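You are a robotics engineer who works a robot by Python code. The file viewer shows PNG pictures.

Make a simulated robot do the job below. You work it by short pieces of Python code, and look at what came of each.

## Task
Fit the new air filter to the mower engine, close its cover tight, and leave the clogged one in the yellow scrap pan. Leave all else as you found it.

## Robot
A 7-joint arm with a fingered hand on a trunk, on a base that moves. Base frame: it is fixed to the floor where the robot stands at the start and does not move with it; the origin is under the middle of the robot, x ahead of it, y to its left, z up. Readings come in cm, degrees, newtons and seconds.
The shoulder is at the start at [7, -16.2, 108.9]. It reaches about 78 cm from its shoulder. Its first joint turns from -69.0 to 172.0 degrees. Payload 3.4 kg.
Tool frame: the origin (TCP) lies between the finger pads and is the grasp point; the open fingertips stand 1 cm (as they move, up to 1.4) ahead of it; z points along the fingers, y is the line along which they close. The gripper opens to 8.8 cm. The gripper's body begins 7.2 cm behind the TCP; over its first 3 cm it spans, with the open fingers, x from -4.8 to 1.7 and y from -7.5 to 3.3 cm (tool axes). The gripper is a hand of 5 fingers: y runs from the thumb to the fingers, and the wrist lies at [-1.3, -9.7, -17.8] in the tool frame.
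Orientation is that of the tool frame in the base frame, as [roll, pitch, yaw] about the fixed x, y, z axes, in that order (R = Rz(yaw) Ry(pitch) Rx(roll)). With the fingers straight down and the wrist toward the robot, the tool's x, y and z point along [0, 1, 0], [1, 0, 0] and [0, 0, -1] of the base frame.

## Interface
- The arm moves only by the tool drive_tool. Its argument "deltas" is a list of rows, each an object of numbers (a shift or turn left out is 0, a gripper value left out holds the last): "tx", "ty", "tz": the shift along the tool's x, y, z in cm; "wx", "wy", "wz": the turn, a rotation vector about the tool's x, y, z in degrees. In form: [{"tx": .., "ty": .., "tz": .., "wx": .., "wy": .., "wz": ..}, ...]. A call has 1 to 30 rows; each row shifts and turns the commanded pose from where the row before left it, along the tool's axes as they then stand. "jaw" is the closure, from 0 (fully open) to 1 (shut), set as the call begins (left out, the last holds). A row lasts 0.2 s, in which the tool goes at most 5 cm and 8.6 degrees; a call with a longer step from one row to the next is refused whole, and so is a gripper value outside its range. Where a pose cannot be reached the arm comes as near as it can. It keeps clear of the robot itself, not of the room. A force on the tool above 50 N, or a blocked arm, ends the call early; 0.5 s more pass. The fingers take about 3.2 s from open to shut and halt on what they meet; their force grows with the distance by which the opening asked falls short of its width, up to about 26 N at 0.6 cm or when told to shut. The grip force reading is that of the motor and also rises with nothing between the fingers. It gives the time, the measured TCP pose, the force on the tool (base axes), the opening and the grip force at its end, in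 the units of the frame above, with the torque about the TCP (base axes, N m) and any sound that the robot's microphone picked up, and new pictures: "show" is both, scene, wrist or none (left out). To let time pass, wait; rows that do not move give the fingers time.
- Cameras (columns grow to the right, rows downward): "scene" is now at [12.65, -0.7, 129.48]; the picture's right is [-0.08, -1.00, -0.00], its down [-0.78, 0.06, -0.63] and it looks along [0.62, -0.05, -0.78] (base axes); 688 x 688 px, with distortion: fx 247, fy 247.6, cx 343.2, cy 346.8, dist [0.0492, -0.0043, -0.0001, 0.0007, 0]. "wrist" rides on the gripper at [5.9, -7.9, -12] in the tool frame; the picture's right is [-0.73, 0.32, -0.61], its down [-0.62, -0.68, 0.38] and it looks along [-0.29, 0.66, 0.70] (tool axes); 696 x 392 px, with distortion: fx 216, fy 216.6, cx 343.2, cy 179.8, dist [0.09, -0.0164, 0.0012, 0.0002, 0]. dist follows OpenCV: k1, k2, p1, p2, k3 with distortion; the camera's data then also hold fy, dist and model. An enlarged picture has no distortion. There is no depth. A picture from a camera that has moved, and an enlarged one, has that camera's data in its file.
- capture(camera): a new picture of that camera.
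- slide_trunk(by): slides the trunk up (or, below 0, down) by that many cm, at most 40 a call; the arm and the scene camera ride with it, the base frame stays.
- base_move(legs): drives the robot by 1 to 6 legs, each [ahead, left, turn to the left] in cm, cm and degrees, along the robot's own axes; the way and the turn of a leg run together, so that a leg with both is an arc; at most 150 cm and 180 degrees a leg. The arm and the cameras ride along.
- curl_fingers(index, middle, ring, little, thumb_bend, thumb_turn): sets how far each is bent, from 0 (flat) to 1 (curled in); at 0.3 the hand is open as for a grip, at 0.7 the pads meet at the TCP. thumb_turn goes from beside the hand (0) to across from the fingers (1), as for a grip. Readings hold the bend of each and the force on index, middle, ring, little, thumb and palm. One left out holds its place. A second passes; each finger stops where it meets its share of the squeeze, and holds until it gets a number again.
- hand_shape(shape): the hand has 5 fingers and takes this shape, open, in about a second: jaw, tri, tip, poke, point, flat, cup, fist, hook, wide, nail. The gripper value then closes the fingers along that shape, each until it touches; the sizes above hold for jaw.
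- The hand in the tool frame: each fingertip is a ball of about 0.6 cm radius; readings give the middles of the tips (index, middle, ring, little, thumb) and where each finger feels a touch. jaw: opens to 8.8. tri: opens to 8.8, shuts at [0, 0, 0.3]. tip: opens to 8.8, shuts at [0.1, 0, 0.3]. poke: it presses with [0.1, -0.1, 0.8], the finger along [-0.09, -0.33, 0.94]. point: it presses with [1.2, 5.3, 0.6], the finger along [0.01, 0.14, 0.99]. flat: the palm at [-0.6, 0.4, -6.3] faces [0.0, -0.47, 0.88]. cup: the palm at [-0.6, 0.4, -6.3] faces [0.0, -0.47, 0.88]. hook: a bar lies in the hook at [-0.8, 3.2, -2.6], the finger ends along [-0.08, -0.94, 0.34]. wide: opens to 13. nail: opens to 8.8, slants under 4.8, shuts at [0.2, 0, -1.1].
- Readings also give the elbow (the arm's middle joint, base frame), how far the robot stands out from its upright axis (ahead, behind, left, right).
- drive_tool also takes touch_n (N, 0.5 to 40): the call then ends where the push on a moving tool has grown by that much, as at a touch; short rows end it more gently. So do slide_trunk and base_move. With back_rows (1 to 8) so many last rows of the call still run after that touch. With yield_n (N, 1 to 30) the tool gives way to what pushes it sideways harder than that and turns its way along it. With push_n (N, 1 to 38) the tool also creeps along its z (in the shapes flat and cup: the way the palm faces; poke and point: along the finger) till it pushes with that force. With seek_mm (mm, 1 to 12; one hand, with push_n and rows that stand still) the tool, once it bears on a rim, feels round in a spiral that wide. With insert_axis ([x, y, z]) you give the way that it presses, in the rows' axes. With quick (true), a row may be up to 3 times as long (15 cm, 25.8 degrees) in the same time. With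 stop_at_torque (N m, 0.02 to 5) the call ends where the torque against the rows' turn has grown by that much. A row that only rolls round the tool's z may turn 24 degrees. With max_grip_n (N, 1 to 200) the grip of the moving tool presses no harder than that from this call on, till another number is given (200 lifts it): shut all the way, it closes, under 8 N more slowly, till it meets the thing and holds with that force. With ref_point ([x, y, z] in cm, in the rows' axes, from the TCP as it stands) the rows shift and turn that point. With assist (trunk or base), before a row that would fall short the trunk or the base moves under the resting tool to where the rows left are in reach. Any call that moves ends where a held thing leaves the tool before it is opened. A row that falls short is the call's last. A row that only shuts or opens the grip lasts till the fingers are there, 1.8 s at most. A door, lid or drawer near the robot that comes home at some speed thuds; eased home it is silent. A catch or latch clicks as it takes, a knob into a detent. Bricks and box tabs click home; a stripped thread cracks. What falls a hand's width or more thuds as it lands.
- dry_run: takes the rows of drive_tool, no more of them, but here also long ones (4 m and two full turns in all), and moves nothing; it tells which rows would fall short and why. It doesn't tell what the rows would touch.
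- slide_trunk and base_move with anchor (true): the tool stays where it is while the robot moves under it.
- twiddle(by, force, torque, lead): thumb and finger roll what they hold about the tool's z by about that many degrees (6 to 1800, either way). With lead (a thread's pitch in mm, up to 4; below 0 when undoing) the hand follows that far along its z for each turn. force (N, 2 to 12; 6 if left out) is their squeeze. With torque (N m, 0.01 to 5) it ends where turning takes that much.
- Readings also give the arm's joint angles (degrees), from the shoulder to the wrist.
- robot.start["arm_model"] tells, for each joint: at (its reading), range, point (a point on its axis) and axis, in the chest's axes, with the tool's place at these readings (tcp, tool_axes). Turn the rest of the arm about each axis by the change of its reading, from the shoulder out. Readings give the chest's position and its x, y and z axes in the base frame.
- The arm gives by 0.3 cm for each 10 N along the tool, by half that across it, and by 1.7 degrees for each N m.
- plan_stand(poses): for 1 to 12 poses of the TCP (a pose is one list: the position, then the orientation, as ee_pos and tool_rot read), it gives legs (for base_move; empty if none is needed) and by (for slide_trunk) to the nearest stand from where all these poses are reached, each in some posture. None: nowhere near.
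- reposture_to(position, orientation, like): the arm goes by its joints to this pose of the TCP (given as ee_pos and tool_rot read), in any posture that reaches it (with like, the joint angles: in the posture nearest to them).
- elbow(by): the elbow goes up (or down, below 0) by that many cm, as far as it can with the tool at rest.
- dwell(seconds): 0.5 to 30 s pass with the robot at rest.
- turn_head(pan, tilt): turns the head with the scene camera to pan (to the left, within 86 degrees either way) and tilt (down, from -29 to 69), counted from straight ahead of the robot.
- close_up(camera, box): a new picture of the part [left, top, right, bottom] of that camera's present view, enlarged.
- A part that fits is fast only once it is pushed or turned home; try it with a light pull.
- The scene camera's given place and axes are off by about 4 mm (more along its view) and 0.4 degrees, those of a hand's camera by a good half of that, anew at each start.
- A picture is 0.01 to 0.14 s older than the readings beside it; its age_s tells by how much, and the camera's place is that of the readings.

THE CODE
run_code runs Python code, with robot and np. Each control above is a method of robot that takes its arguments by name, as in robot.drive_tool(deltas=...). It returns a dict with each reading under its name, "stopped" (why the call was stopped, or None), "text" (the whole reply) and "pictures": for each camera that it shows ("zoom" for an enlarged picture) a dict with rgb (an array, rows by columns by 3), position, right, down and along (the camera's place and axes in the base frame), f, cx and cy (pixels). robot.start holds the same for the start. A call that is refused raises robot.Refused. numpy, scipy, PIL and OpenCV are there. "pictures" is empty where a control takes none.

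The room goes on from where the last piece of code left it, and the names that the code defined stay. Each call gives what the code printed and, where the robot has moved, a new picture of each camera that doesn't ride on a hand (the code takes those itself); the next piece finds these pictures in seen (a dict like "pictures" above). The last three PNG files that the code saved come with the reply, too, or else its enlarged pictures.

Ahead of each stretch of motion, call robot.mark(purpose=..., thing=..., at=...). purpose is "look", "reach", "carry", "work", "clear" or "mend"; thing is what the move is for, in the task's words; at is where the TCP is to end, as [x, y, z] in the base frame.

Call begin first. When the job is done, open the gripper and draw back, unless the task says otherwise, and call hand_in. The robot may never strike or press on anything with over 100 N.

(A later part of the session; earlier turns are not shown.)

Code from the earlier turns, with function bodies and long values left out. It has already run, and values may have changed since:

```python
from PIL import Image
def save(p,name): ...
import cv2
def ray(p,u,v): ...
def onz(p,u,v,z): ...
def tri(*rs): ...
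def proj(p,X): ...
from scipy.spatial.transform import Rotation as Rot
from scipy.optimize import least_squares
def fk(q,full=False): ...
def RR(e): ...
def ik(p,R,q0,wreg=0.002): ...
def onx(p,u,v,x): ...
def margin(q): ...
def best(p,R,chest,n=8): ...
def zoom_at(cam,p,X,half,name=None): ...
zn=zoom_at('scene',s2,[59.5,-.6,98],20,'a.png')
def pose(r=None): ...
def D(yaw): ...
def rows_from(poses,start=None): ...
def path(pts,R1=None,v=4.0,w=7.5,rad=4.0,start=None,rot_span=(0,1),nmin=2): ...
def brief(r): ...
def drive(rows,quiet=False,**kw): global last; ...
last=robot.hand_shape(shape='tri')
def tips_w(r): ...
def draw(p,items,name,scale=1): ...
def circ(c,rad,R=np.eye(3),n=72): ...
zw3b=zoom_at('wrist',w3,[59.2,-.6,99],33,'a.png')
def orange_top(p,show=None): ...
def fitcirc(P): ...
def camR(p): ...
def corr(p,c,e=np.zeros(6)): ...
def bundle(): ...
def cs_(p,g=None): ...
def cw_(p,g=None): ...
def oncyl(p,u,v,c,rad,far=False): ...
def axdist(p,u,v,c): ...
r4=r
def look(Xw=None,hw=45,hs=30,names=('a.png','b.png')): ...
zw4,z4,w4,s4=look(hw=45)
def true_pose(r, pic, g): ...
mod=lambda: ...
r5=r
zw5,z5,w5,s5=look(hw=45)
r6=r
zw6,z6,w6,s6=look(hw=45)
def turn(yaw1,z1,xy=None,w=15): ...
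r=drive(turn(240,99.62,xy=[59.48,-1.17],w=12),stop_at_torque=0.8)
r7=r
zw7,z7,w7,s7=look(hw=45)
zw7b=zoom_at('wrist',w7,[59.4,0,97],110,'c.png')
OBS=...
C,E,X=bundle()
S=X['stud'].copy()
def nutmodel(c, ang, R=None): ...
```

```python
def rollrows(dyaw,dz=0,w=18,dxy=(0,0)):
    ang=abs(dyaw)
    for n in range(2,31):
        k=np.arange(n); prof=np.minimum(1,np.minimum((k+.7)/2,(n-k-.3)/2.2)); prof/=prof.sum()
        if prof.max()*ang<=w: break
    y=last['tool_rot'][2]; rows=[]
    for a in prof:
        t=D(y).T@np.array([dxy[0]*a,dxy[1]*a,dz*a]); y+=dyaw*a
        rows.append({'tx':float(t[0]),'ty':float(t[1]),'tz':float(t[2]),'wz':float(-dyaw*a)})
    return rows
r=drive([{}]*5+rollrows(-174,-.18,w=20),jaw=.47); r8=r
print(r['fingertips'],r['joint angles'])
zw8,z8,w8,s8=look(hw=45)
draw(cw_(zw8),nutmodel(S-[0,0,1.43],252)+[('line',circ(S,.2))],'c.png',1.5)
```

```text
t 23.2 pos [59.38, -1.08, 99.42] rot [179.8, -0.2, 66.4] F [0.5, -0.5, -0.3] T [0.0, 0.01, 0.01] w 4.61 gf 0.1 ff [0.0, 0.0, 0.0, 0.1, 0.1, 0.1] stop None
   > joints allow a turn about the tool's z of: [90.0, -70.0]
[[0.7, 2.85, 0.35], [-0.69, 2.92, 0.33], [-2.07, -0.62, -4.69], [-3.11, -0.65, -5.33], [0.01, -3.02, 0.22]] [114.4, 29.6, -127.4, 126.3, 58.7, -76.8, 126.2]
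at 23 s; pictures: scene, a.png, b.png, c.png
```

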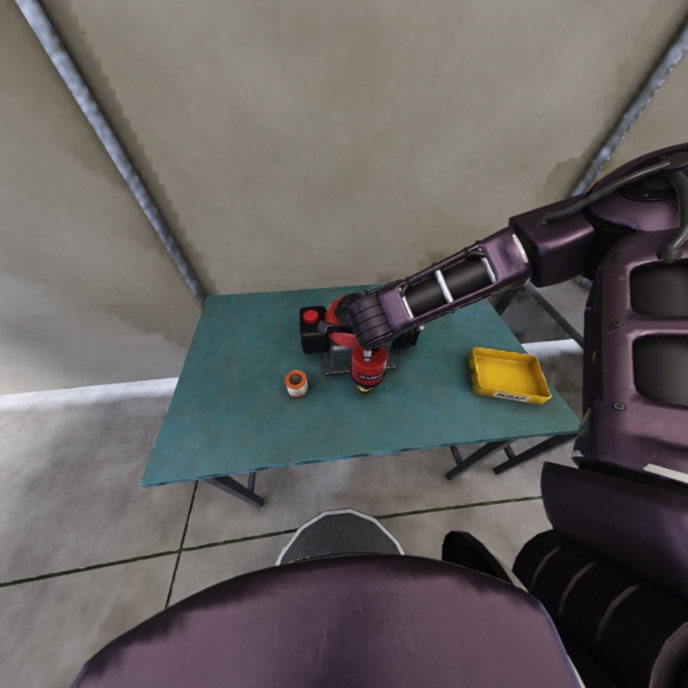

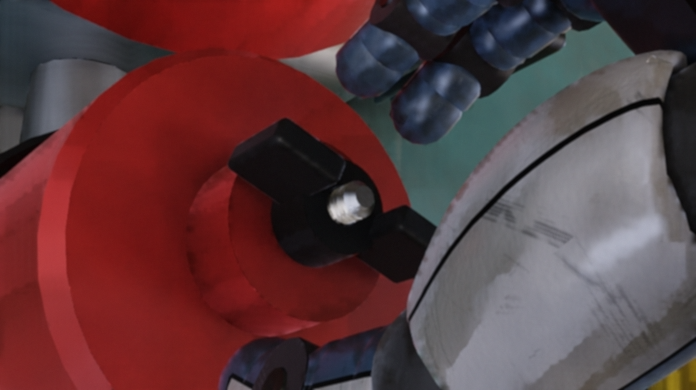

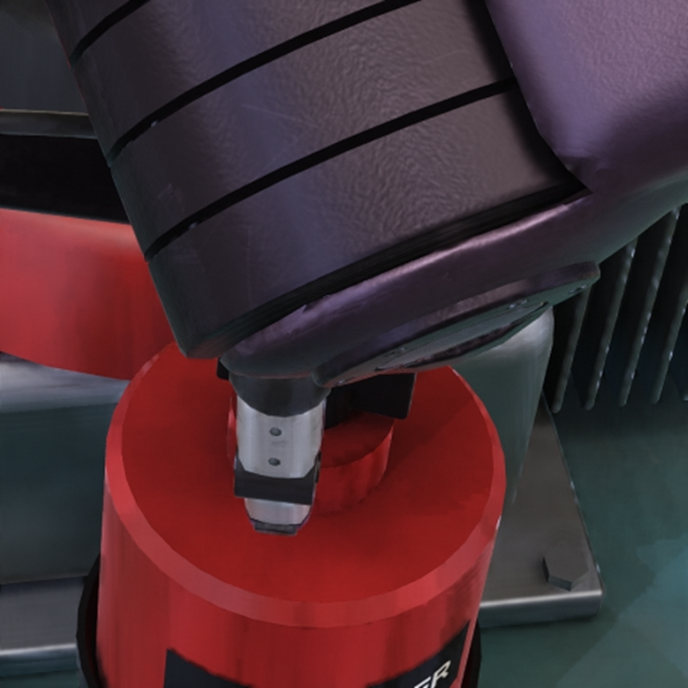

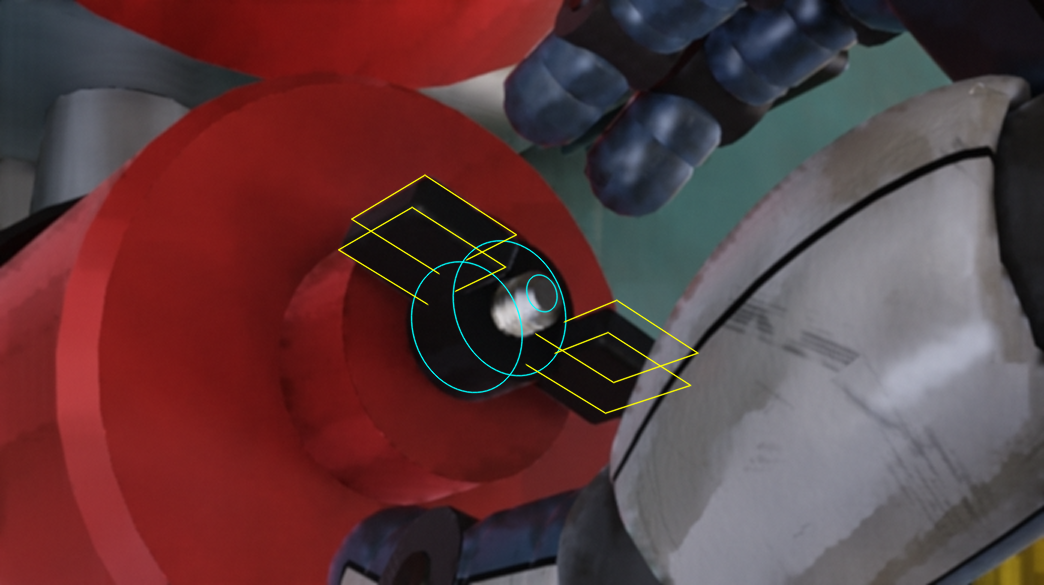

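```python
r=drive([{'tz':-.1},{}],jaw=1,max_grip_n=12)
print(r['fingertips'])
if r['grip_width']>1.4: r=drive([{}]); print(r['fingertips'])
r=drive(rollrows(178,.25,w=16),stop_at_torque=.6); r9=r
print(r['fingertips'],r['joint angles'],r['trunk travel left (down, up)'])
zw9,z9,w9,s9=look(hw=45)
draw(cw_(zw9),nutmodel(S-[0,0,1.3],250)+[('line',circ(S,.2))],'c.png',1.5)
```

```text
t 25.9 pos [59.34, -1.01, 99.65] rot [179.8, -0.3, 66.4] F [0.2, -0.1, 0.8] T [-0.01, 0.01, 0.01] w 0.87 gf 8.8 ff [4.8, 3.8, 0.0, 0.1, 7.7, 0.1] stop None
   > touch: [[0.59, 0.68, 0.43], [-0.63, 0.79, 0.32], -, -, [-0.06, -0.68, 0.21]]
   > joints allow a turn about the tool's z of: [90.0, -70.0]
[[0.8, 1.08, 0.39], [-0.84, 1.01, 0.29], [-2.13, -0.53, -5.23], [-3.02, -0.57, -5.71], [0.01, -1.1, 0.2]]
t 28.9 pos [59.36, -0.83, 99.71] rot [179.6, 0.6, -116.1] F [1.7, -2.0, -3.9] T [0.04, 0.01, -0.01] w 0.8 gf 12.0 ff [6.7, 5.4, 0.0, 0.0, 11.1, 0.1] stop None
   > touch: [[0.53, 0.61, 0.41], [-0.54, 0.45, 0.38], -, -, [0.07, -0.74, 0.18]]
   > joints allow a turn about the tool's z of: [80.0, 0.0]
[[0.7, 0.84, 0.4], [-0.8, 0.7, 0.19], [-2.03, -0.37, -5.54], [-3.08, -0.49, -5.86], [0.02, -1.21, 0.23]] [109.4, 22.3, -134.1, 76.0, 153.5, -80.9, -126.6] [-69.6, 24.4]
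at 29 s; pictures: scene, a.png, b.png, c.png
```

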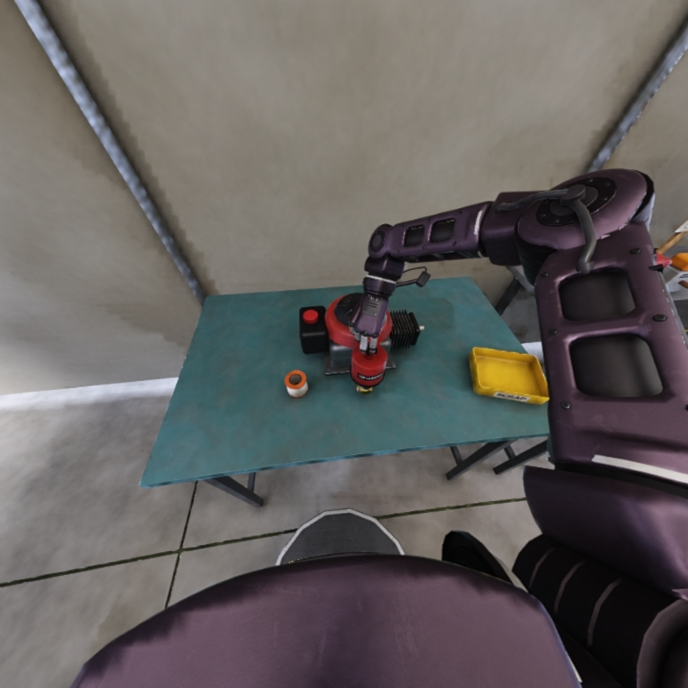

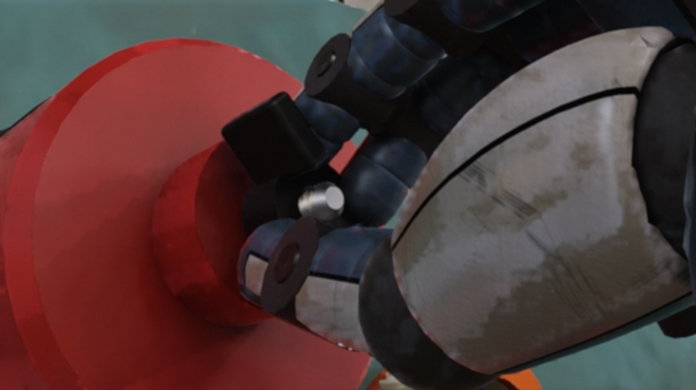

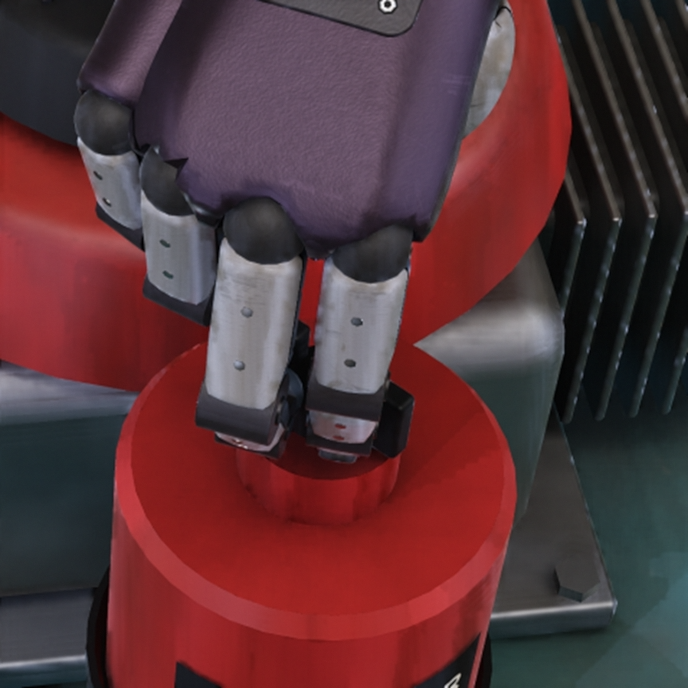

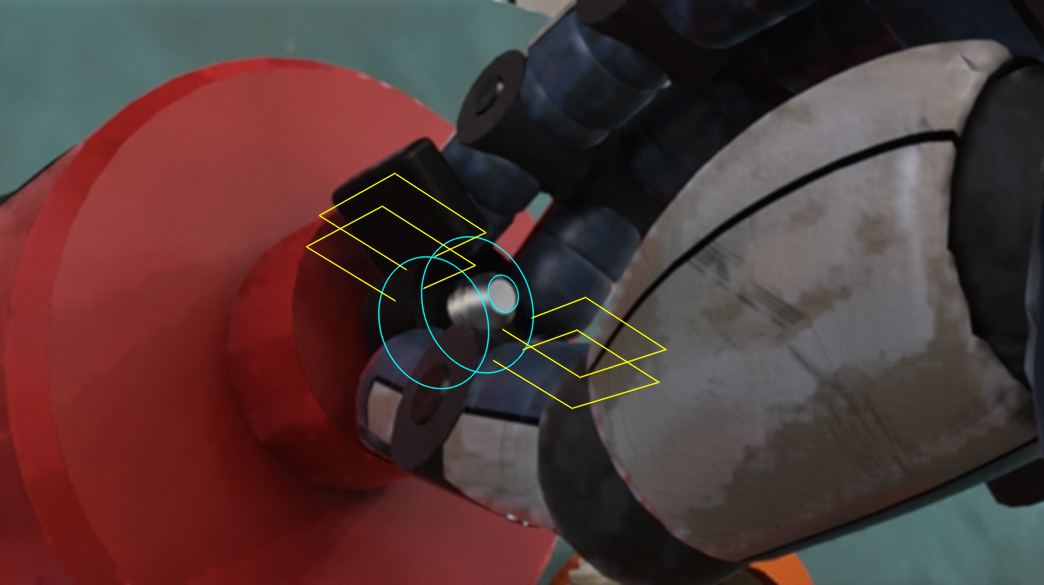

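```python
NP=dict(rh=.8,hh=.9,z0=.3,z1=1.8,ro=1.9,th=.2)
def nut_hulls(p,c,Rz,NP=NP):
    c=np.array(c,float); hs=[np.r_[circ(c,NP['rh'],Rz,36),circ(c+Rz[:,2]*NP['hh'],NP['rh'],Rz,36)]]
    b=.08; sph=np.array([[np.cos(a)*np.cos(e),np.sin(a)*np.cos(e),np.sin(e)] for a in np.arange(8)*np.pi/4 for e in (-1.57,-.8,0,.8,1.57)])*b
    for s in (1,-1):
        cor=np.array([[s*x,y,z] for x in (.7+b,NP['ro']-b) for y in (NP['th']-b,b-NP['th']) for z in (NP['z0']+b,NP['z1']-b)])
        hs.append(c+(cor[:,None]+sph[None]).reshape(-1,3)@Rz.T)
    from scipy.spatial import ConvexHull
    return [ConvexHull(proj(p,h)) for h in hs]
def sdist(hulls,P):
    return np.min([np.max(P@h.equations[:,:2].T+h.equations[:,2],1) for h in hulls],0)
def red_edges(p):
    im=cv2.GaussianBlur(p['rgb'].astype(np.float32),(0,0),1.0)
    red=(im[...,0]-im[...,1]>22)&(im[...,0]>1.5*im[...,1])
    blk=(im.max(2)<45)&(im[...,2]-im[...,0]<4)&~red
    e=red&~cv2.erode(red.astype(np.uint8),np.ones((3,3),np.uint8)).astype(bool)
    near=cv2.dilate(cv2.erode(blk.astype(np.uint8),np.ones((7,7),np.uint8)),np.ones((15,15),np.uint8)).astype(bool)
    v,u=np.nonzero(e&near); return np.c_[u,v].astype(float)
def fit_nut(pic,ang0,rise0,stud_uv=None,name=None,span=40):
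    p=cw_(pic)
    if stud_uv is not None:
        d=np.array(stud_uv)-proj(p,S)[0]; p['cx']+=d[0]; p['cy']+=d[1]
    P=red_edges(p); P=P[np.linalg.norm(P-proj(p,S-[0,0,.6-rise0])[0],axis=1)<p['f']*2.5/14.5]
    f=lambda x:sdist(nut_hulls(p,S+[0,0,x[1]-1.53],Rot.from_euler('z',x[0],degrees=True).as_matrix()),P)
    g=[(np.minimum(np.abs(f([a,h])),7).sum(),a,h) for a in np.arange(ang0-span,ang0+span+1,4) for h in rise0+np.array([-.15,0,.15])]
    _,a,h=min(g)
    s=least_squares(f,[a,h],loss='cauchy',f_scale=1.5,x_scale=[10,.2],diff_step=None)
    if name:
        im=np.ascontiguousarray(p['rgb'].copy())
        for hl in nut_hulls(p,S+[0,0,s.x[1]-1.53],Rot.from_euler('z',s.x[0],degrees=True).as_matrix()):
            cv2.polylines(im,[(hl.points[hl.vertices]*16).astype(np.int32)],True,(255,255,0),1,cv2.LINE_AA,4)
        Image.fromarray(im).save(name)
    return s.x.round(3),int((np.abs(s.fun)<2).sum()),len(P)
print(fit_nut(zw4,92,0,(381,192),'a.png'))
print(fit_nut(zw5,92,0,(350,188)))
print(fit_nut(zw6,136,0,(345,188)))
print(fit_nut(zw7,250,0,(336,196)))
print(fit_nut(zw8,70,0,(364,199)))
print(fit_nut(zw9,230,0.1,(335,198),'b.png'))
zz=zoom_at('wrist',w9,S-[0,0,.5],20,'c.png')
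```

```text
(array([90.12, -0.1 ]), 316, 705)
(array([91.92, -0.09]), 193, 588)
(array([137.3 ,  -0.05]), 278, 594)
(array([248.09,  -0.07]), 206, 461)
(array([66.64,  0.  ]), 310, 765)
(array([225.12,  -0.05]), 170, 402)
at 29 s; pictures: a.png, b.png, c.png
```

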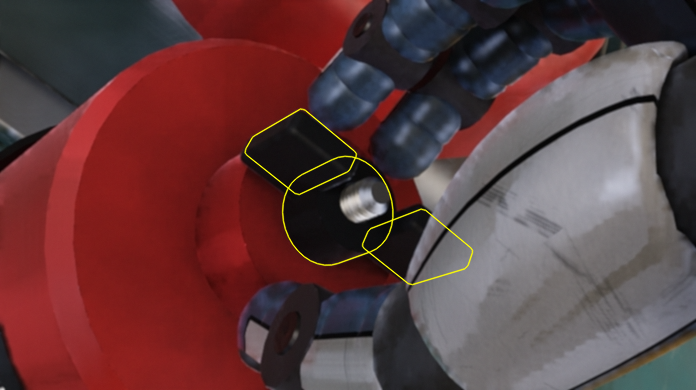

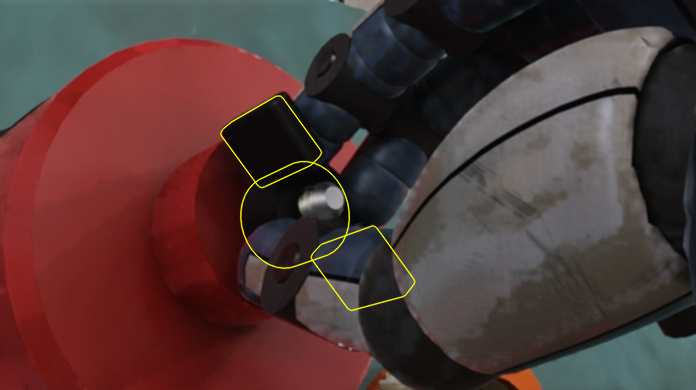

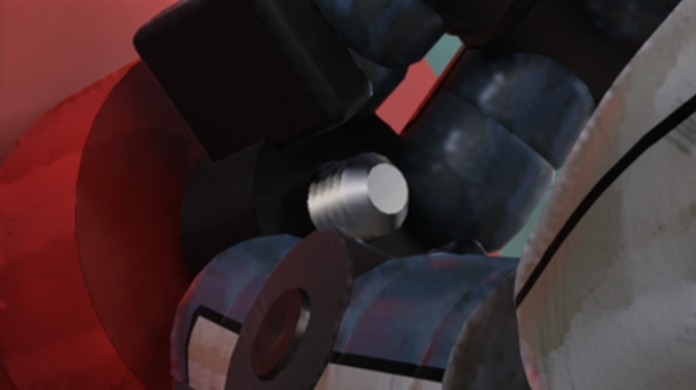

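```python
nut_ang=225.; nut_total=315.
def yawnow(): return last['tool_rot'][2]%360
def unscrew_stroke(dz_back=-.25,dz_fwd=.3,dy_back=.1):
    global nut_ang,nut_total,zwl,zl,wl,sl
    y0=float(np.clip(nut_ang-180+12,52,75))
    r=drive([{}]+rollrows(y0-yawnow(),dz_back,w=22,dxy=(0,dy_back)),jaw=.48,quiet=True)
    print('back',r['time'],r['ee_pos'],r['tool_rot'],r['grip_width'],r['stopped'])
    if r['stopped']: brief(r); return False
    zwl,zl,wl,sl=look(names=(None,None))
    f0=fit_nut(zwl,nut_ang-180,nut_total/3600-.1,span=24); print('  nut',f0)
    if abs(f0[0][0]-y0)>25 or f0[1]<120: save(zwl,'a.png'); return False
    r=drive([{}]+rollrows(242-yawnow(),dz_fwd,w=18,dxy=(0,-.1)),jaw=1,max_grip_n=12,stop_at_torque=.6)
    zwl,zl,wl,sl=look()
    f1=fit_nut(zwl,230,nut_total/3600-.05,name='c.png',span=28); print('  nut',f1)
    nut_total+=f1[0][0]-(nut_ang-180); nut_ang=f1[0][0]; print('  total',nut_total)
    return r['stopped'] is None and r['wrist_force'][2]<-1.5 and f1[1]>100
ok=unscrew_stroke(dz_back=-.3,dy_back=0.02)
if ok: ok=unscrew_stroke()
print(ok)
```

```text
back 33.4 [59.29, -1.01, 99.6] [179.9, -0.4, 57.3] 4.53 None
  nut (array([44.12, -0.12]), 275, 920)
t 38.2 pos [59.33, -0.97, 99.65] rot [179.6, 0.5, -118.0] F [4.1, 0.7, -2.5] T [0.01, -0.01, -0.02] w 0.63 gf 12.1 ff [4.9, 7.6, 0.0, 0.1, 12.2, 0.0] stop None
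   > touch: [[0.58, 0.49, 0.29], [-0.47, 0.45, 0.5], -, -, [0.04, -0.87, 0.22]]
   > joints allow a turn about the tool's z of: [80.0, 0.0]
  nut (array([230.22,   0.17]), 93, 446)
  total 500.217
False
at 38 s; pictures: scene, a.png, b.png, c.png
```

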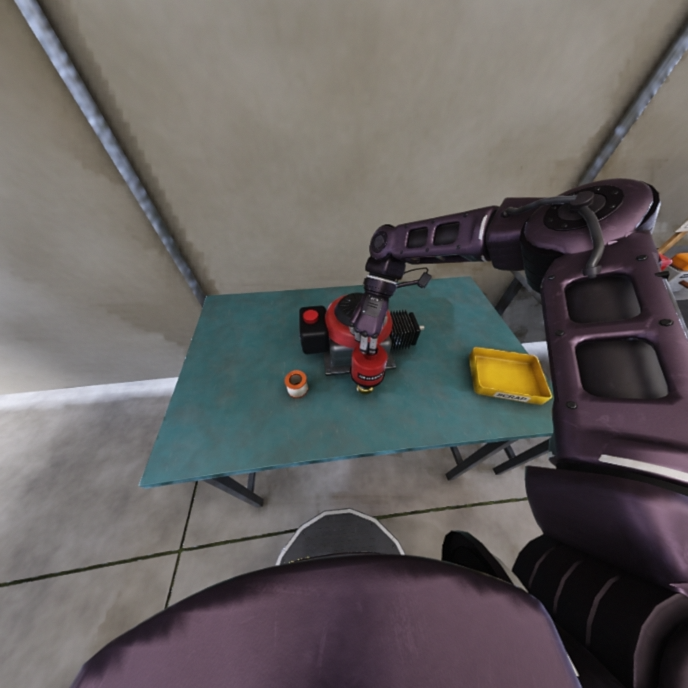

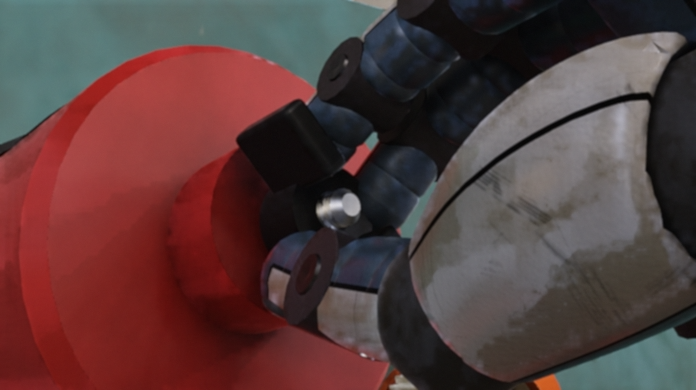

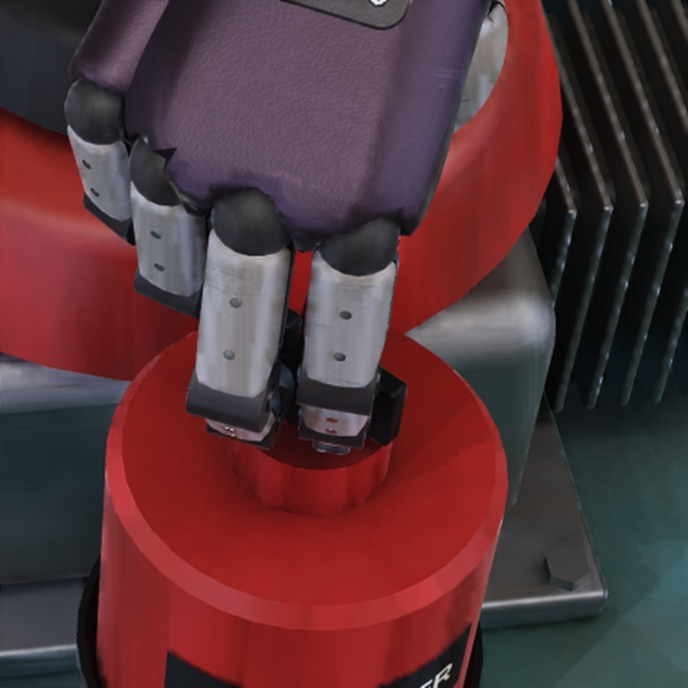

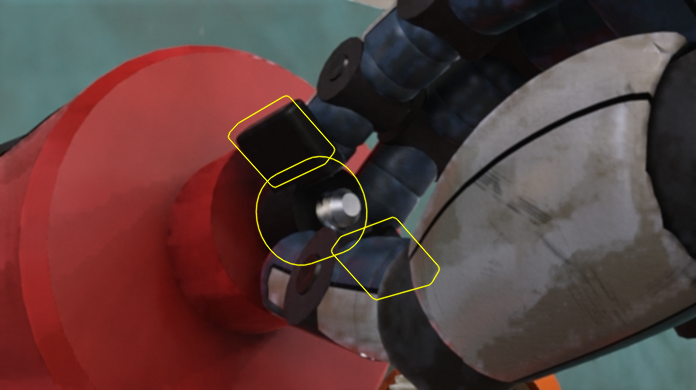

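```python
def find_stud(pic):
    p=cw_(pic); u0=proj(p,S)[0]; im=cv2.GaussianBlur(pic['rgb'].astype(np.float32),(0,0),.8)
    m=(im.min(2)>50)&(im.max(2)-im.min(2)<.22*im.max(2))
    vv,uu=np.mgrid[:m.shape[0],:m.shape[1]]; m&=np.hypot(uu-u0[0]+10,vv-u0[1]-4)<42
    m=cv2.morphologyEx(m.astype(np.uint8),cv2.MORPH_OPEN,np.ones((5,5),np.uint8))
    n,lab,st,ce=cv2.connectedComponentsWithStats(m)
    if n<2: return u0
    k=1+np.argmax(st[1:,4]); u=np.array([st[k,0]+st[k,2]-11.5,st[k,1]+14.])
    return u if np.linalg.norm(u-u0)<16 else u0
for pic,uv in ((zw4,(381,192)),(zw5,(350,188)),(zw6,(345,188)),(zw7,(336,196)),(zw8,(364,199)),(zw9,(335,198)),(zwl,(351,205))):
    print(find_stud(pic),uv,proj(cw_(pic),S)[0])
print(fit_nut(zwl,226,0,(351,205),'a.png'))
zz=zoom_at('wrist',wl,S-[0,0,.5],20,'c.png')
```

```text
[375.5 194. ] (381, 192) [378.62 195.02]
[344.5 189. ] (350, 188) [348.98 187.77]
[344.49 190.56] (345, 188) [344.49 190.56]
[335.5 198. ] (336, 196) [336.25 195.73]
[360.5 201. ] (364, 199) [360.85 195.05]
[333.5 199. ] (335, 198) [335.17 195.22]
[349.5 205. ] (351, 205) [344.04 196.81]
(array([226.61,   0.02]), 215, 451)
at 38 s; pictures: a.png, c.png
```

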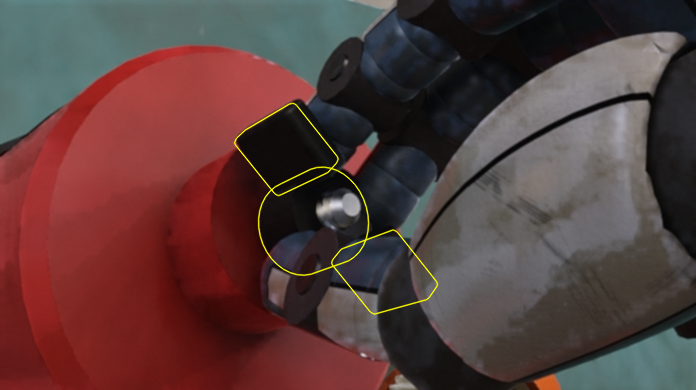

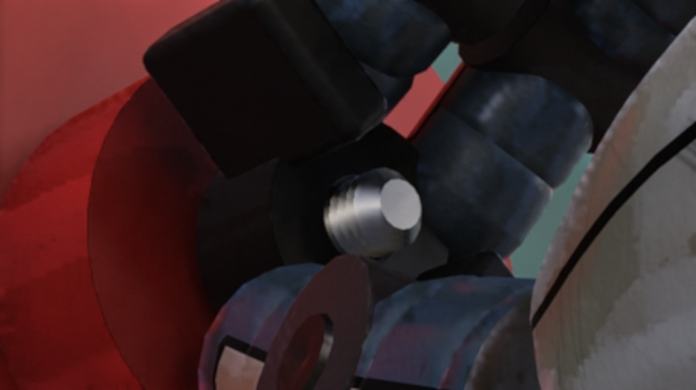

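```python
nut_ang=226.6; nut_total=497.
def unscrew_stroke(dz_back=-.25,dz_fwd=.3):
    global nut_ang,nut_total,zwl,zl,wl,sl
    y0=float(np.clip(nut_ang-180+12,52,75))
    r=drive([{}]+rollrows(y0-yawnow(),dz_back,w=22,dxy=(0,.1)),jaw=.48,quiet=True)
    print('back',r['time'],r['ee_pos'],r['tool_rot'],r['grip_width'],r['stopped'])
    if r['stopped'] or 'sound' in r['text']: brief(r); return False
    zwl,zl,wl,sl=look(names=(None,None))
    f0=fit_nut(zwl,nut_ang-180,nut_total/3600-.1,find_stud(zwl)+[2,-1],span=24); print('  nut',f0)
    if abs(f0[0][0]-y0)>25 or f0[1]<100: save(zwl,'a.png'); return False
    r=drive([{}]+rollrows(242-yawnow(),dz_fwd,w=18,dxy=(0,-.1)),jaw=1,max_grip_n=12,stop_at_torque=.6)
    zwl,zl,wl,sl=look()
    f1=fit_nut(zwl,230,nut_total/3600-.1,find_stud(zwl)+[1,-1],name='c.png',span=28); print('  nut',f1)
    nut_total+=f1[0][0]-(nut_ang-180); nut_ang=f1[0][0]; print('  total',nut_total)
    return r['stopped'] is None and r['wrist_force'][2]<-1.5 and f1[1]>90 and f1[0][1]<nut_total/3600+.03
for i in range(4):
    ok=unscrew_stroke()
    if not ok: break
print(ok)
```

```text
back 42.8 [59.28, -1.2, 99.63] [179.9, -0.3, 58.6] 4.57 None
  nut (array([41.69, -0.21]), 327, 900)
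t 47.9 pos [59.43, -0.97, 99.62] rot [179.6, 0.4, -118.2] F [0.9, 1.7, -3.2] T [-0.01, 0.04, -0.06] w 0.73 gf 12.3 ff [6.3, 5.7, 0.1, 0.0, 10.4, 0.0] stop None
   > touch: [[0.7, 0.53, 0.29], [-0.51, 0.47, 0.43], -, -, [-0.13, -0.81, 0.16]]
   > joints allow a turn about the tool's z of: [80.0, -10.0]
  nut (array([227.11,   0.07]), 229, 445)
  total 677.506
back 53.0 [59.26, -1.18, 99.62] [179.8, -0.3, 59.2] 4.6 None
  nut (array([45.53,  0.49]), 419, 927)
t 57.8 pos [59.29, -1.04, 99.71] rot [179.8, 0.0, -118.1] F [0.6, 5.9, -6.6] T [0.04, -0.01, -0.01] w 0.61 gf 12.4 ff [7.4, 8.8, 0.0, 0.1, 9.9, 0.1] stop None
   > touch: [[0.71, 0.5, 0.4], [-0.4, 0.6, 0.61], -, -, [-0.01, -0.71, 0.16]]
   > joints allow a turn about the tool's z of: [80.0, -10.0]
  nut (array([226.41,   0.09]), 221, 448)
  total 856.8109999999999
back 63.1 [59.31, -1.09, 99.68] [179.7, -0.3, 58.5] 4.56 None
  nut (array([44.74,  0.52]), 336, 902)
t 68.0 pos [59.42, -1.09, 99.79] rot [179.4, 0.7, -117.9] F [3.7, 0.1, -5.3] T [0.0, -0.01, -0.01] w 0.89 gf 12.5 ff [4.2, 5.2, 0.0, 0.1, 10.6, 0.1] stop None
   > touch: [[0.8, 0.72, 0.3], [-0.45, 0.47, 0.45], -, -, [0.03, -0.7, 0.2]]
   > joints allow a turn about the tool's z of: [80.0, 0.0]
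  nut (array([221.84,   0.16]), 250, 431)
  total 1032.2369999999999
back 72.4 [59.41, -1.05, 99.84] [179.7, -0.4, 54.0] 4.58 None
  nut (array([39.69,  0.56]), 333, 875)
t 77.2 pos [59.38, -0.95, 99.9] rot [180.0, 0.4, -118.2] F [2.1, 1.2, -4.3] T [0.02, 0.07, -0.03] w 0.65 gf 12.0 ff [5.4, 10.3, 0.0, 0.0, 9.7, 0.0] stop None
   > touch: [[0.43, 0.65, 0.28], [-0.37, 0.47, 0.63], -, -, [-0.01, -0.86, 0.22]]
   > joints allow a turn about the tool's z of: [80.0, -10.0]
  nut (array([224.65,   0.22]), 257, 426)
  total 1215.049
True
at 77 s; pictures: scene, a.png, b.png, c.png
```

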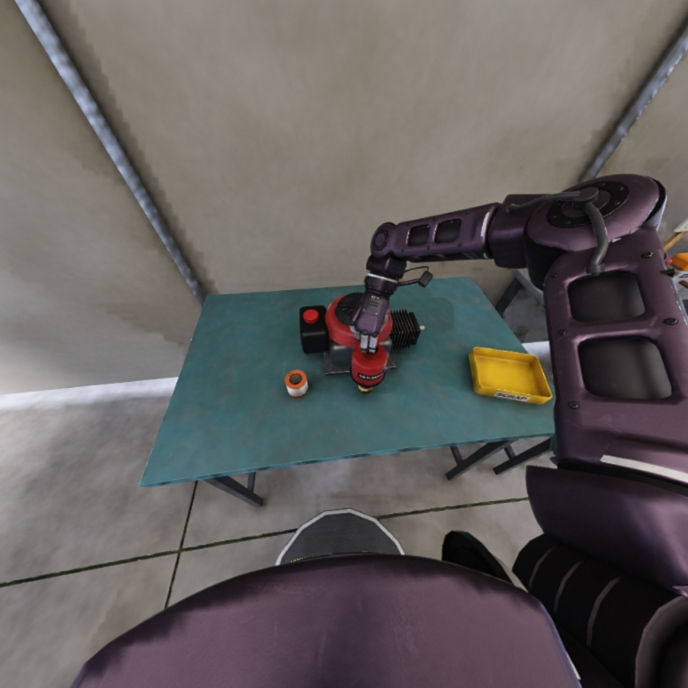

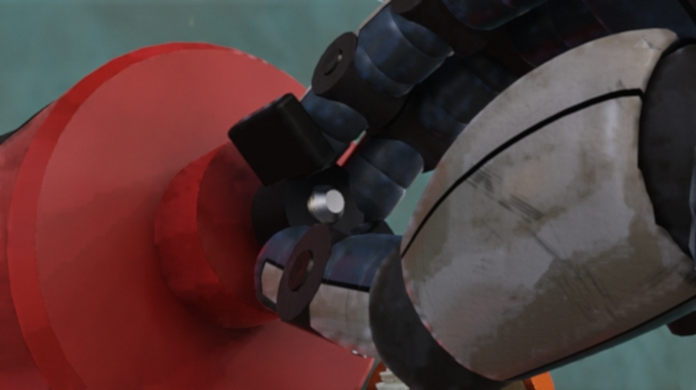

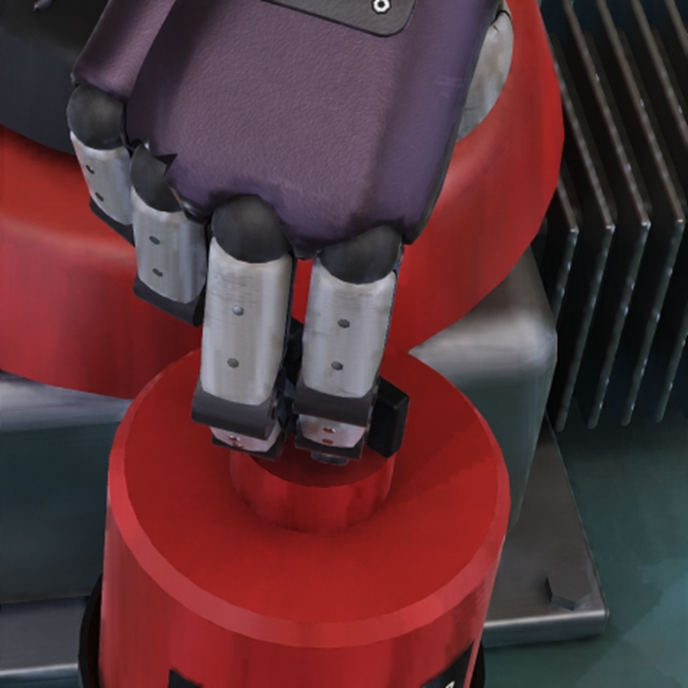

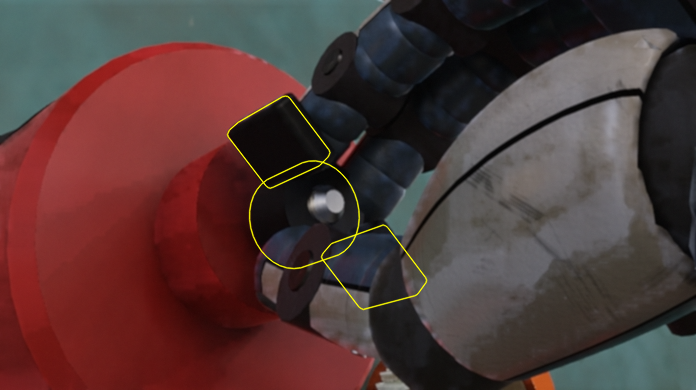

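```python
import time
TH=np.array([0,-3.0,.22])
def spin_pose(phi,yaw,zt,rad=1.55):
    R=D(yaw); c=np.r_[S[:2]+rad*np.array([np.cos(np.radians(phi)),np.sin(np.radians(phi))]),zt]
    return c-R@TH,R
cmd=(np.array([59.36,-1.15,100.08]),D(242))
robot.mark(purpose='work',thing='wing nut of the air filter cover (spin it up the stud)',at=[59.36,-1.11,100.3])
p1,R1=spin_pose(332,242,99.86)
ps=[(cmd[0]+(p1-cmd[0])*s,R1) for s in (.02,.08,.25,.5,.75,1)]
for k in range(1,25): ps.append(spin_pose(332+30*k,242-62*k/24,99.86+.19*k/24))
r=drive(rows_from(ps,cmd),jaw=.48); cmd=ps[-1]; phi=332.; zt=100.05
print(cmd[0],r['fingertips'])
zwl,zl,wl,sl=look(S)
print(proj(cw_(zwl),S),find_stud(zwl))
print(fit_nut(zwl,phi+25-180,.4,find_stud(zwl)+[1,-1],name='c.png',span=28))
```

```text
t 85.9 pos [60.64, 1.21, 100.34] rot [179.8, 0.3, -179.8] F [-1.4, 0.2, -0.1] T [0.01, -0.03, -0.03] w 4.59 gf 0.0 ff [0.1, 0.1, 0.0, 0.1, 0.0, 0.0] stop None
   > joints allow a turn about the tool's z of: [30.0, -60.0]
[ 60.73   1.16 100.27] [[0.79, 2.94, 0.29], [-0.7, 2.9, 0.26], [-2.08, -0.57, -4.77], [-3.01, -0.65, -5.21], [0.01, -2.97, 0.17]]
[[342.7 202.8]] [342.5 190. ]
(array([190.85,   0.3 ]), 217, 696)
at 86 s; pictures: scene, a.png, b.png, c.png
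```

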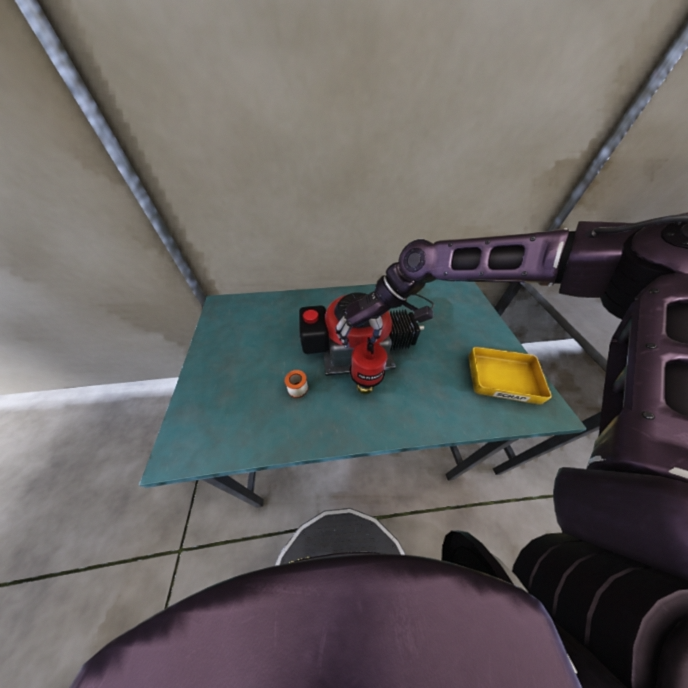

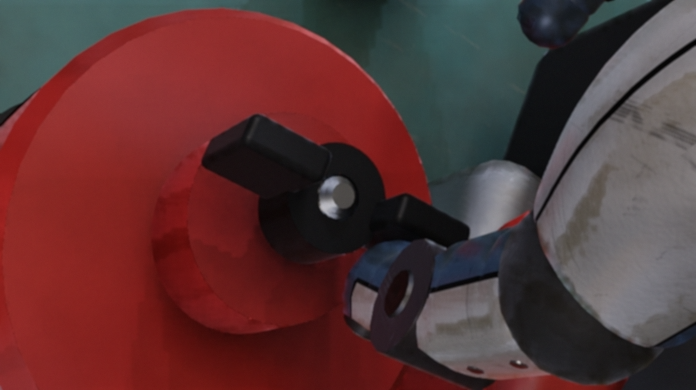

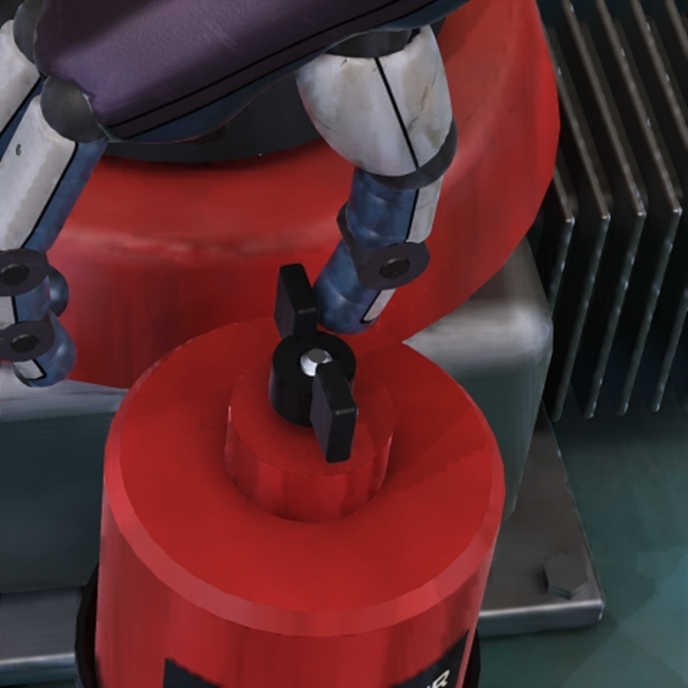

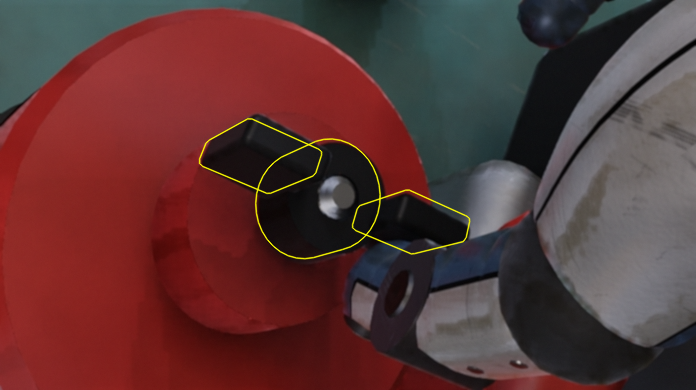

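```python
def fit_nut2(p,ang0,rise0,stud_uv,name=None):
    p=dict(p); d=np.array(stud_uv)-proj(p,S)[0]; p['cx']+=d[0]; p['cy']+=d[1]
    dist=(S-p['position'])@p['along']; sc=p['f']/dist
    P=red_edges(p); P=P[np.linalg.norm(P-proj(p,S-[0,0,.6-rise0])[0],axis=1)<sc*2.5]
    H=lambda a,h:nut_hulls(p,S+[0,0,h-1.53],Rot.from_euler('z',a,degrees=True).as_matrix())
    _,a,h=min((np.minimum(np.abs(sdist(H(a,h),P)),7).sum(),a,h) for a in np.arange(ang0-20,ang0+21,4) for h in rise0+np.array([-.3,-.15,0,.15,.3]))
    s=least_squares(lambda x:sdist(H(x[0],h),P-x[1:3])-x[3],[a,0,0,0],loss='cauchy',f_scale=2.5)
    up=proj(p,S+[0,0,1])[0]-proj(p,S)[0]
    rise=h+s.x[1:3]@up/(up@up); lat=(s.x[1]*up[1]-s.x[2]*up[0])/np.linalg.norm(up)/sc
    if name:
        im=np.ascontiguousarray(p['rgb'].copy())
        for hl in H(s.x[0],h): cv2.polylines(im,[((hl.points[hl.vertices]+s.x[1:3])*16).astype(np.int32)],True,(255,255,0),1,cv2.LINE_AA,4)
        Image.fromarray(im).save(name)
    return dict(ang=round(s.x[0],1),rise=round(rise,3),lat=round(lat,3),n=int((np.abs(s.fun)<2.5).sum()))
print('start scene',fit_nut2(cs_(zn,'s2'),92,0,(359,283),'a.png'))
print('start wrist',fit_nut2(cw_(zw4),92,0,(381,192)),fit_nut2(cw_(zw3b),92,0,(406,208)))
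print('now scene',fit_nut2(cs_(zl),186,.4,(316,356),'b.png'))
print('now wrist',fit_nut2(cw_(zwl),186,.4,(343,193),'c.png'))
```

```text
start scene {'ang': np.float64(92.1), 'rise': np.float64(-0.044), 'lat': np.float64(-0.001), 'n': 600}
start wrist {'ang': np.float64(94.1), 'rise': np.float64(-0.062), 'lat': np.float64(0.004), 'n': 458} {'ang': np.float64(92.7), 'rise': np.float64(-0.056), 'lat': np.float64(-0.013), 'n': 640}
now scene {'ang': np.float64(187.4), 'rise': np.float64(0.378), 'lat': np.float64(0.019), 'n': 482}
now wrist {'ang': np.float64(188.3), 'rise': np.float64(0.401), 'lat': np.float64(-0.023), 'n': 584}
at 86 s; pictures: a.png, b.png, c.png
```

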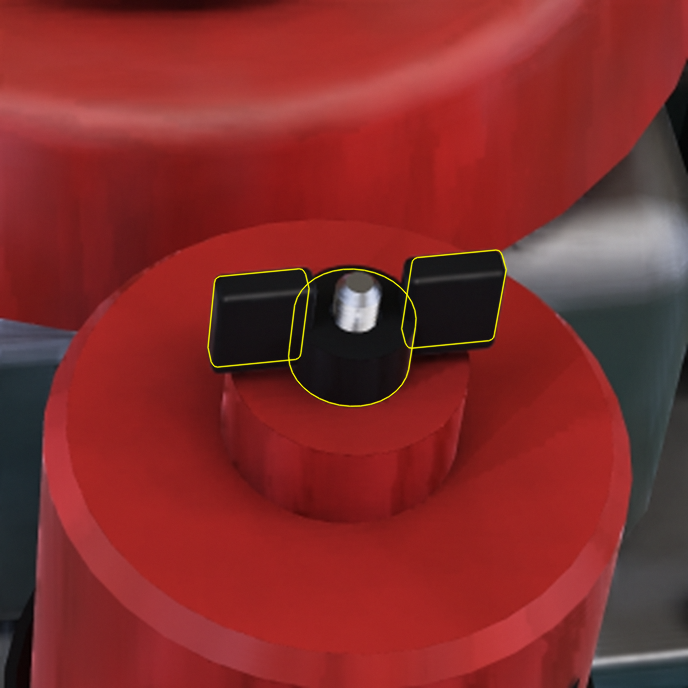

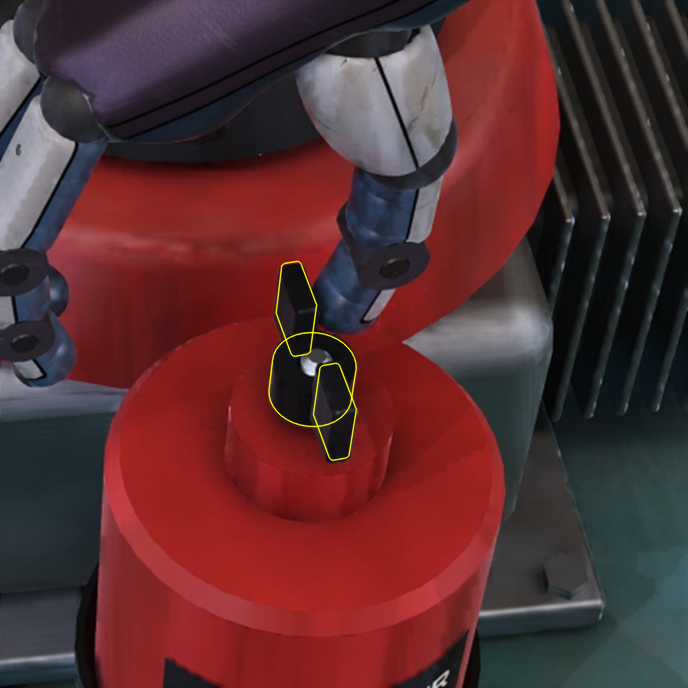

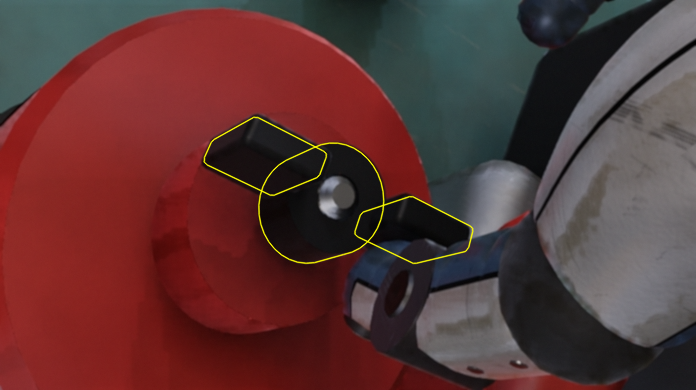

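```python
def spin(turns,yaw1=None,yaw0=180,dzt=None,**kw):
    global cmd,phi,zt
    n=int(round(abs(turns)*12)); dzt=.1*turns if dzt is None else dzt; yaw1=yaw0 if yaw1 is None else yaw1
    ps=[spin_pose(phi+360*turns*k/n,yaw0+(yaw1-yaw0)*k/n,zt+dzt*k/n) for k in range(1,n+1)]
    r=drive(rows_from(ps,cmd),**kw); cmd=ps[-1]; phi=(phi+360*turns)%360; zt+=dzt
    return r
zwA,zA=zwl,zl
r=spin(2,dzt=.1)
zwl,zl,wl,sl=look(S)
print(proj(cw_(zwl),S),proj(cs_(zl),S))
```

```text
t 91.1 pos [60.62, 1.31, 100.4] rot [179.9, 0.2, -179.8] F [0.6, 1.0, 0.3] T [-0.01, -0.01, 0.01] w 4.59 gf 0.1 ff [0.0, 0.1, 0.0, 0.0, 0.0, 0.0] stop None
   > joints allow a turn about the tool's z of: [30.0, -60.0]
[[342.67 198.68]] [[315.95 367.01]]
at 91 s; pictures: scene, a.png, b.png
```

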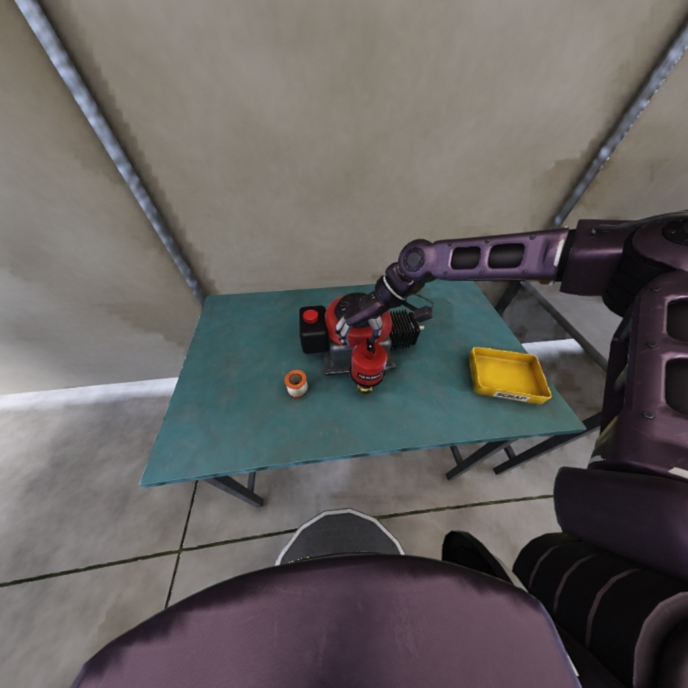

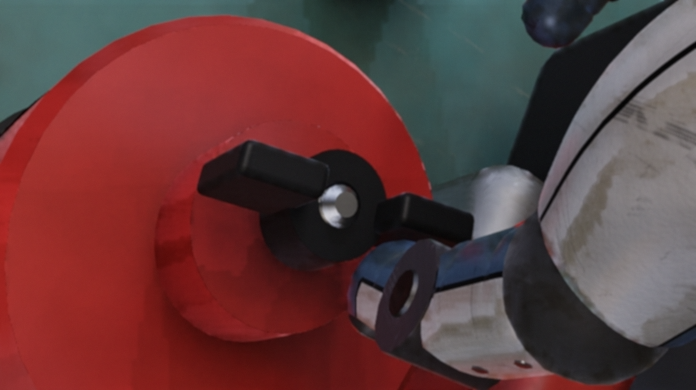

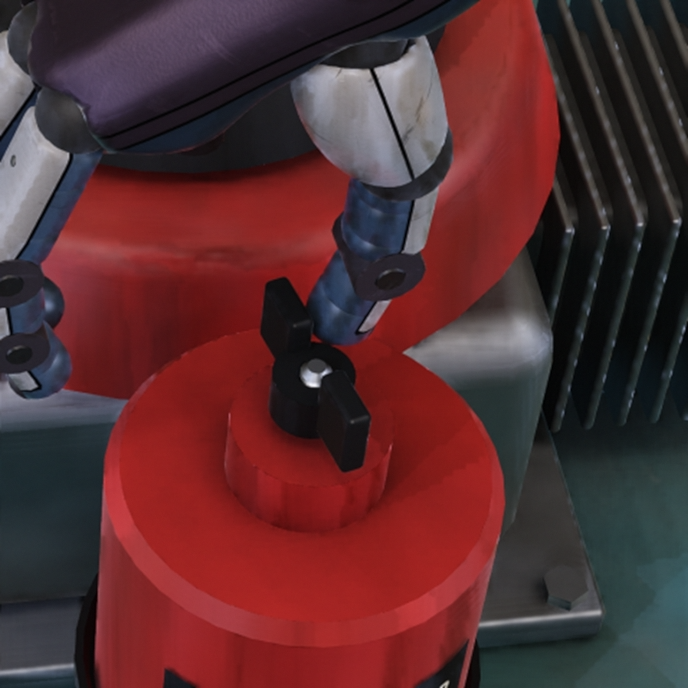

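```python
print(fit_nut2(cs_(zl),200,.4,(316,366)),fit_nut2(cw_(zwl),200,.4,(345,203)))
def go(pts,R1=None,kw={},pre=[],post=[],**pk):
    global cmd
    R1=cmd[1] if R1 is None else R1
    rows=pre+path(pts,R1,start=cmd,**pk)+post
    r=drive(rows,**kw)
    cmd=(np.array(pts[-1],float),R1) if r['stopped'] is None else pose(r)
    return r
robot.mark(purpose='reach',thing='wing nut of the air filter cover',at=[59.36,-1.11,99.7])
r=go([[59.42,-1.19,99.66]],D(201),v=.8,w=6)
zwl,zl,wl,sl=look(S)
```

```text
{'ang': np.float64(196.3), 'rise': np.float64(0.312), 'lat': np.float64(0.024), 'n': 511} {'ang': np.float64(197.5), 'rise': np.float64(0.421), 'lat': np.float64(0.017), 'n': 595}
t 92.8 pos [59.42, -1.1, 99.42] rot [179.7, 0.2, -159.0] F [-0.2, 0.1, -0.2] T [-0.01, -0.02, -0.02] w 4.59 gf 0.0 ff [0.0, 0.1, 0.0, 0.1, 0.0, 0.0] stop None
   > joints allow a turn about the tool's z of: [50.0, -50.0]
at 93 s; pictures: scene, a.png, b.png
```

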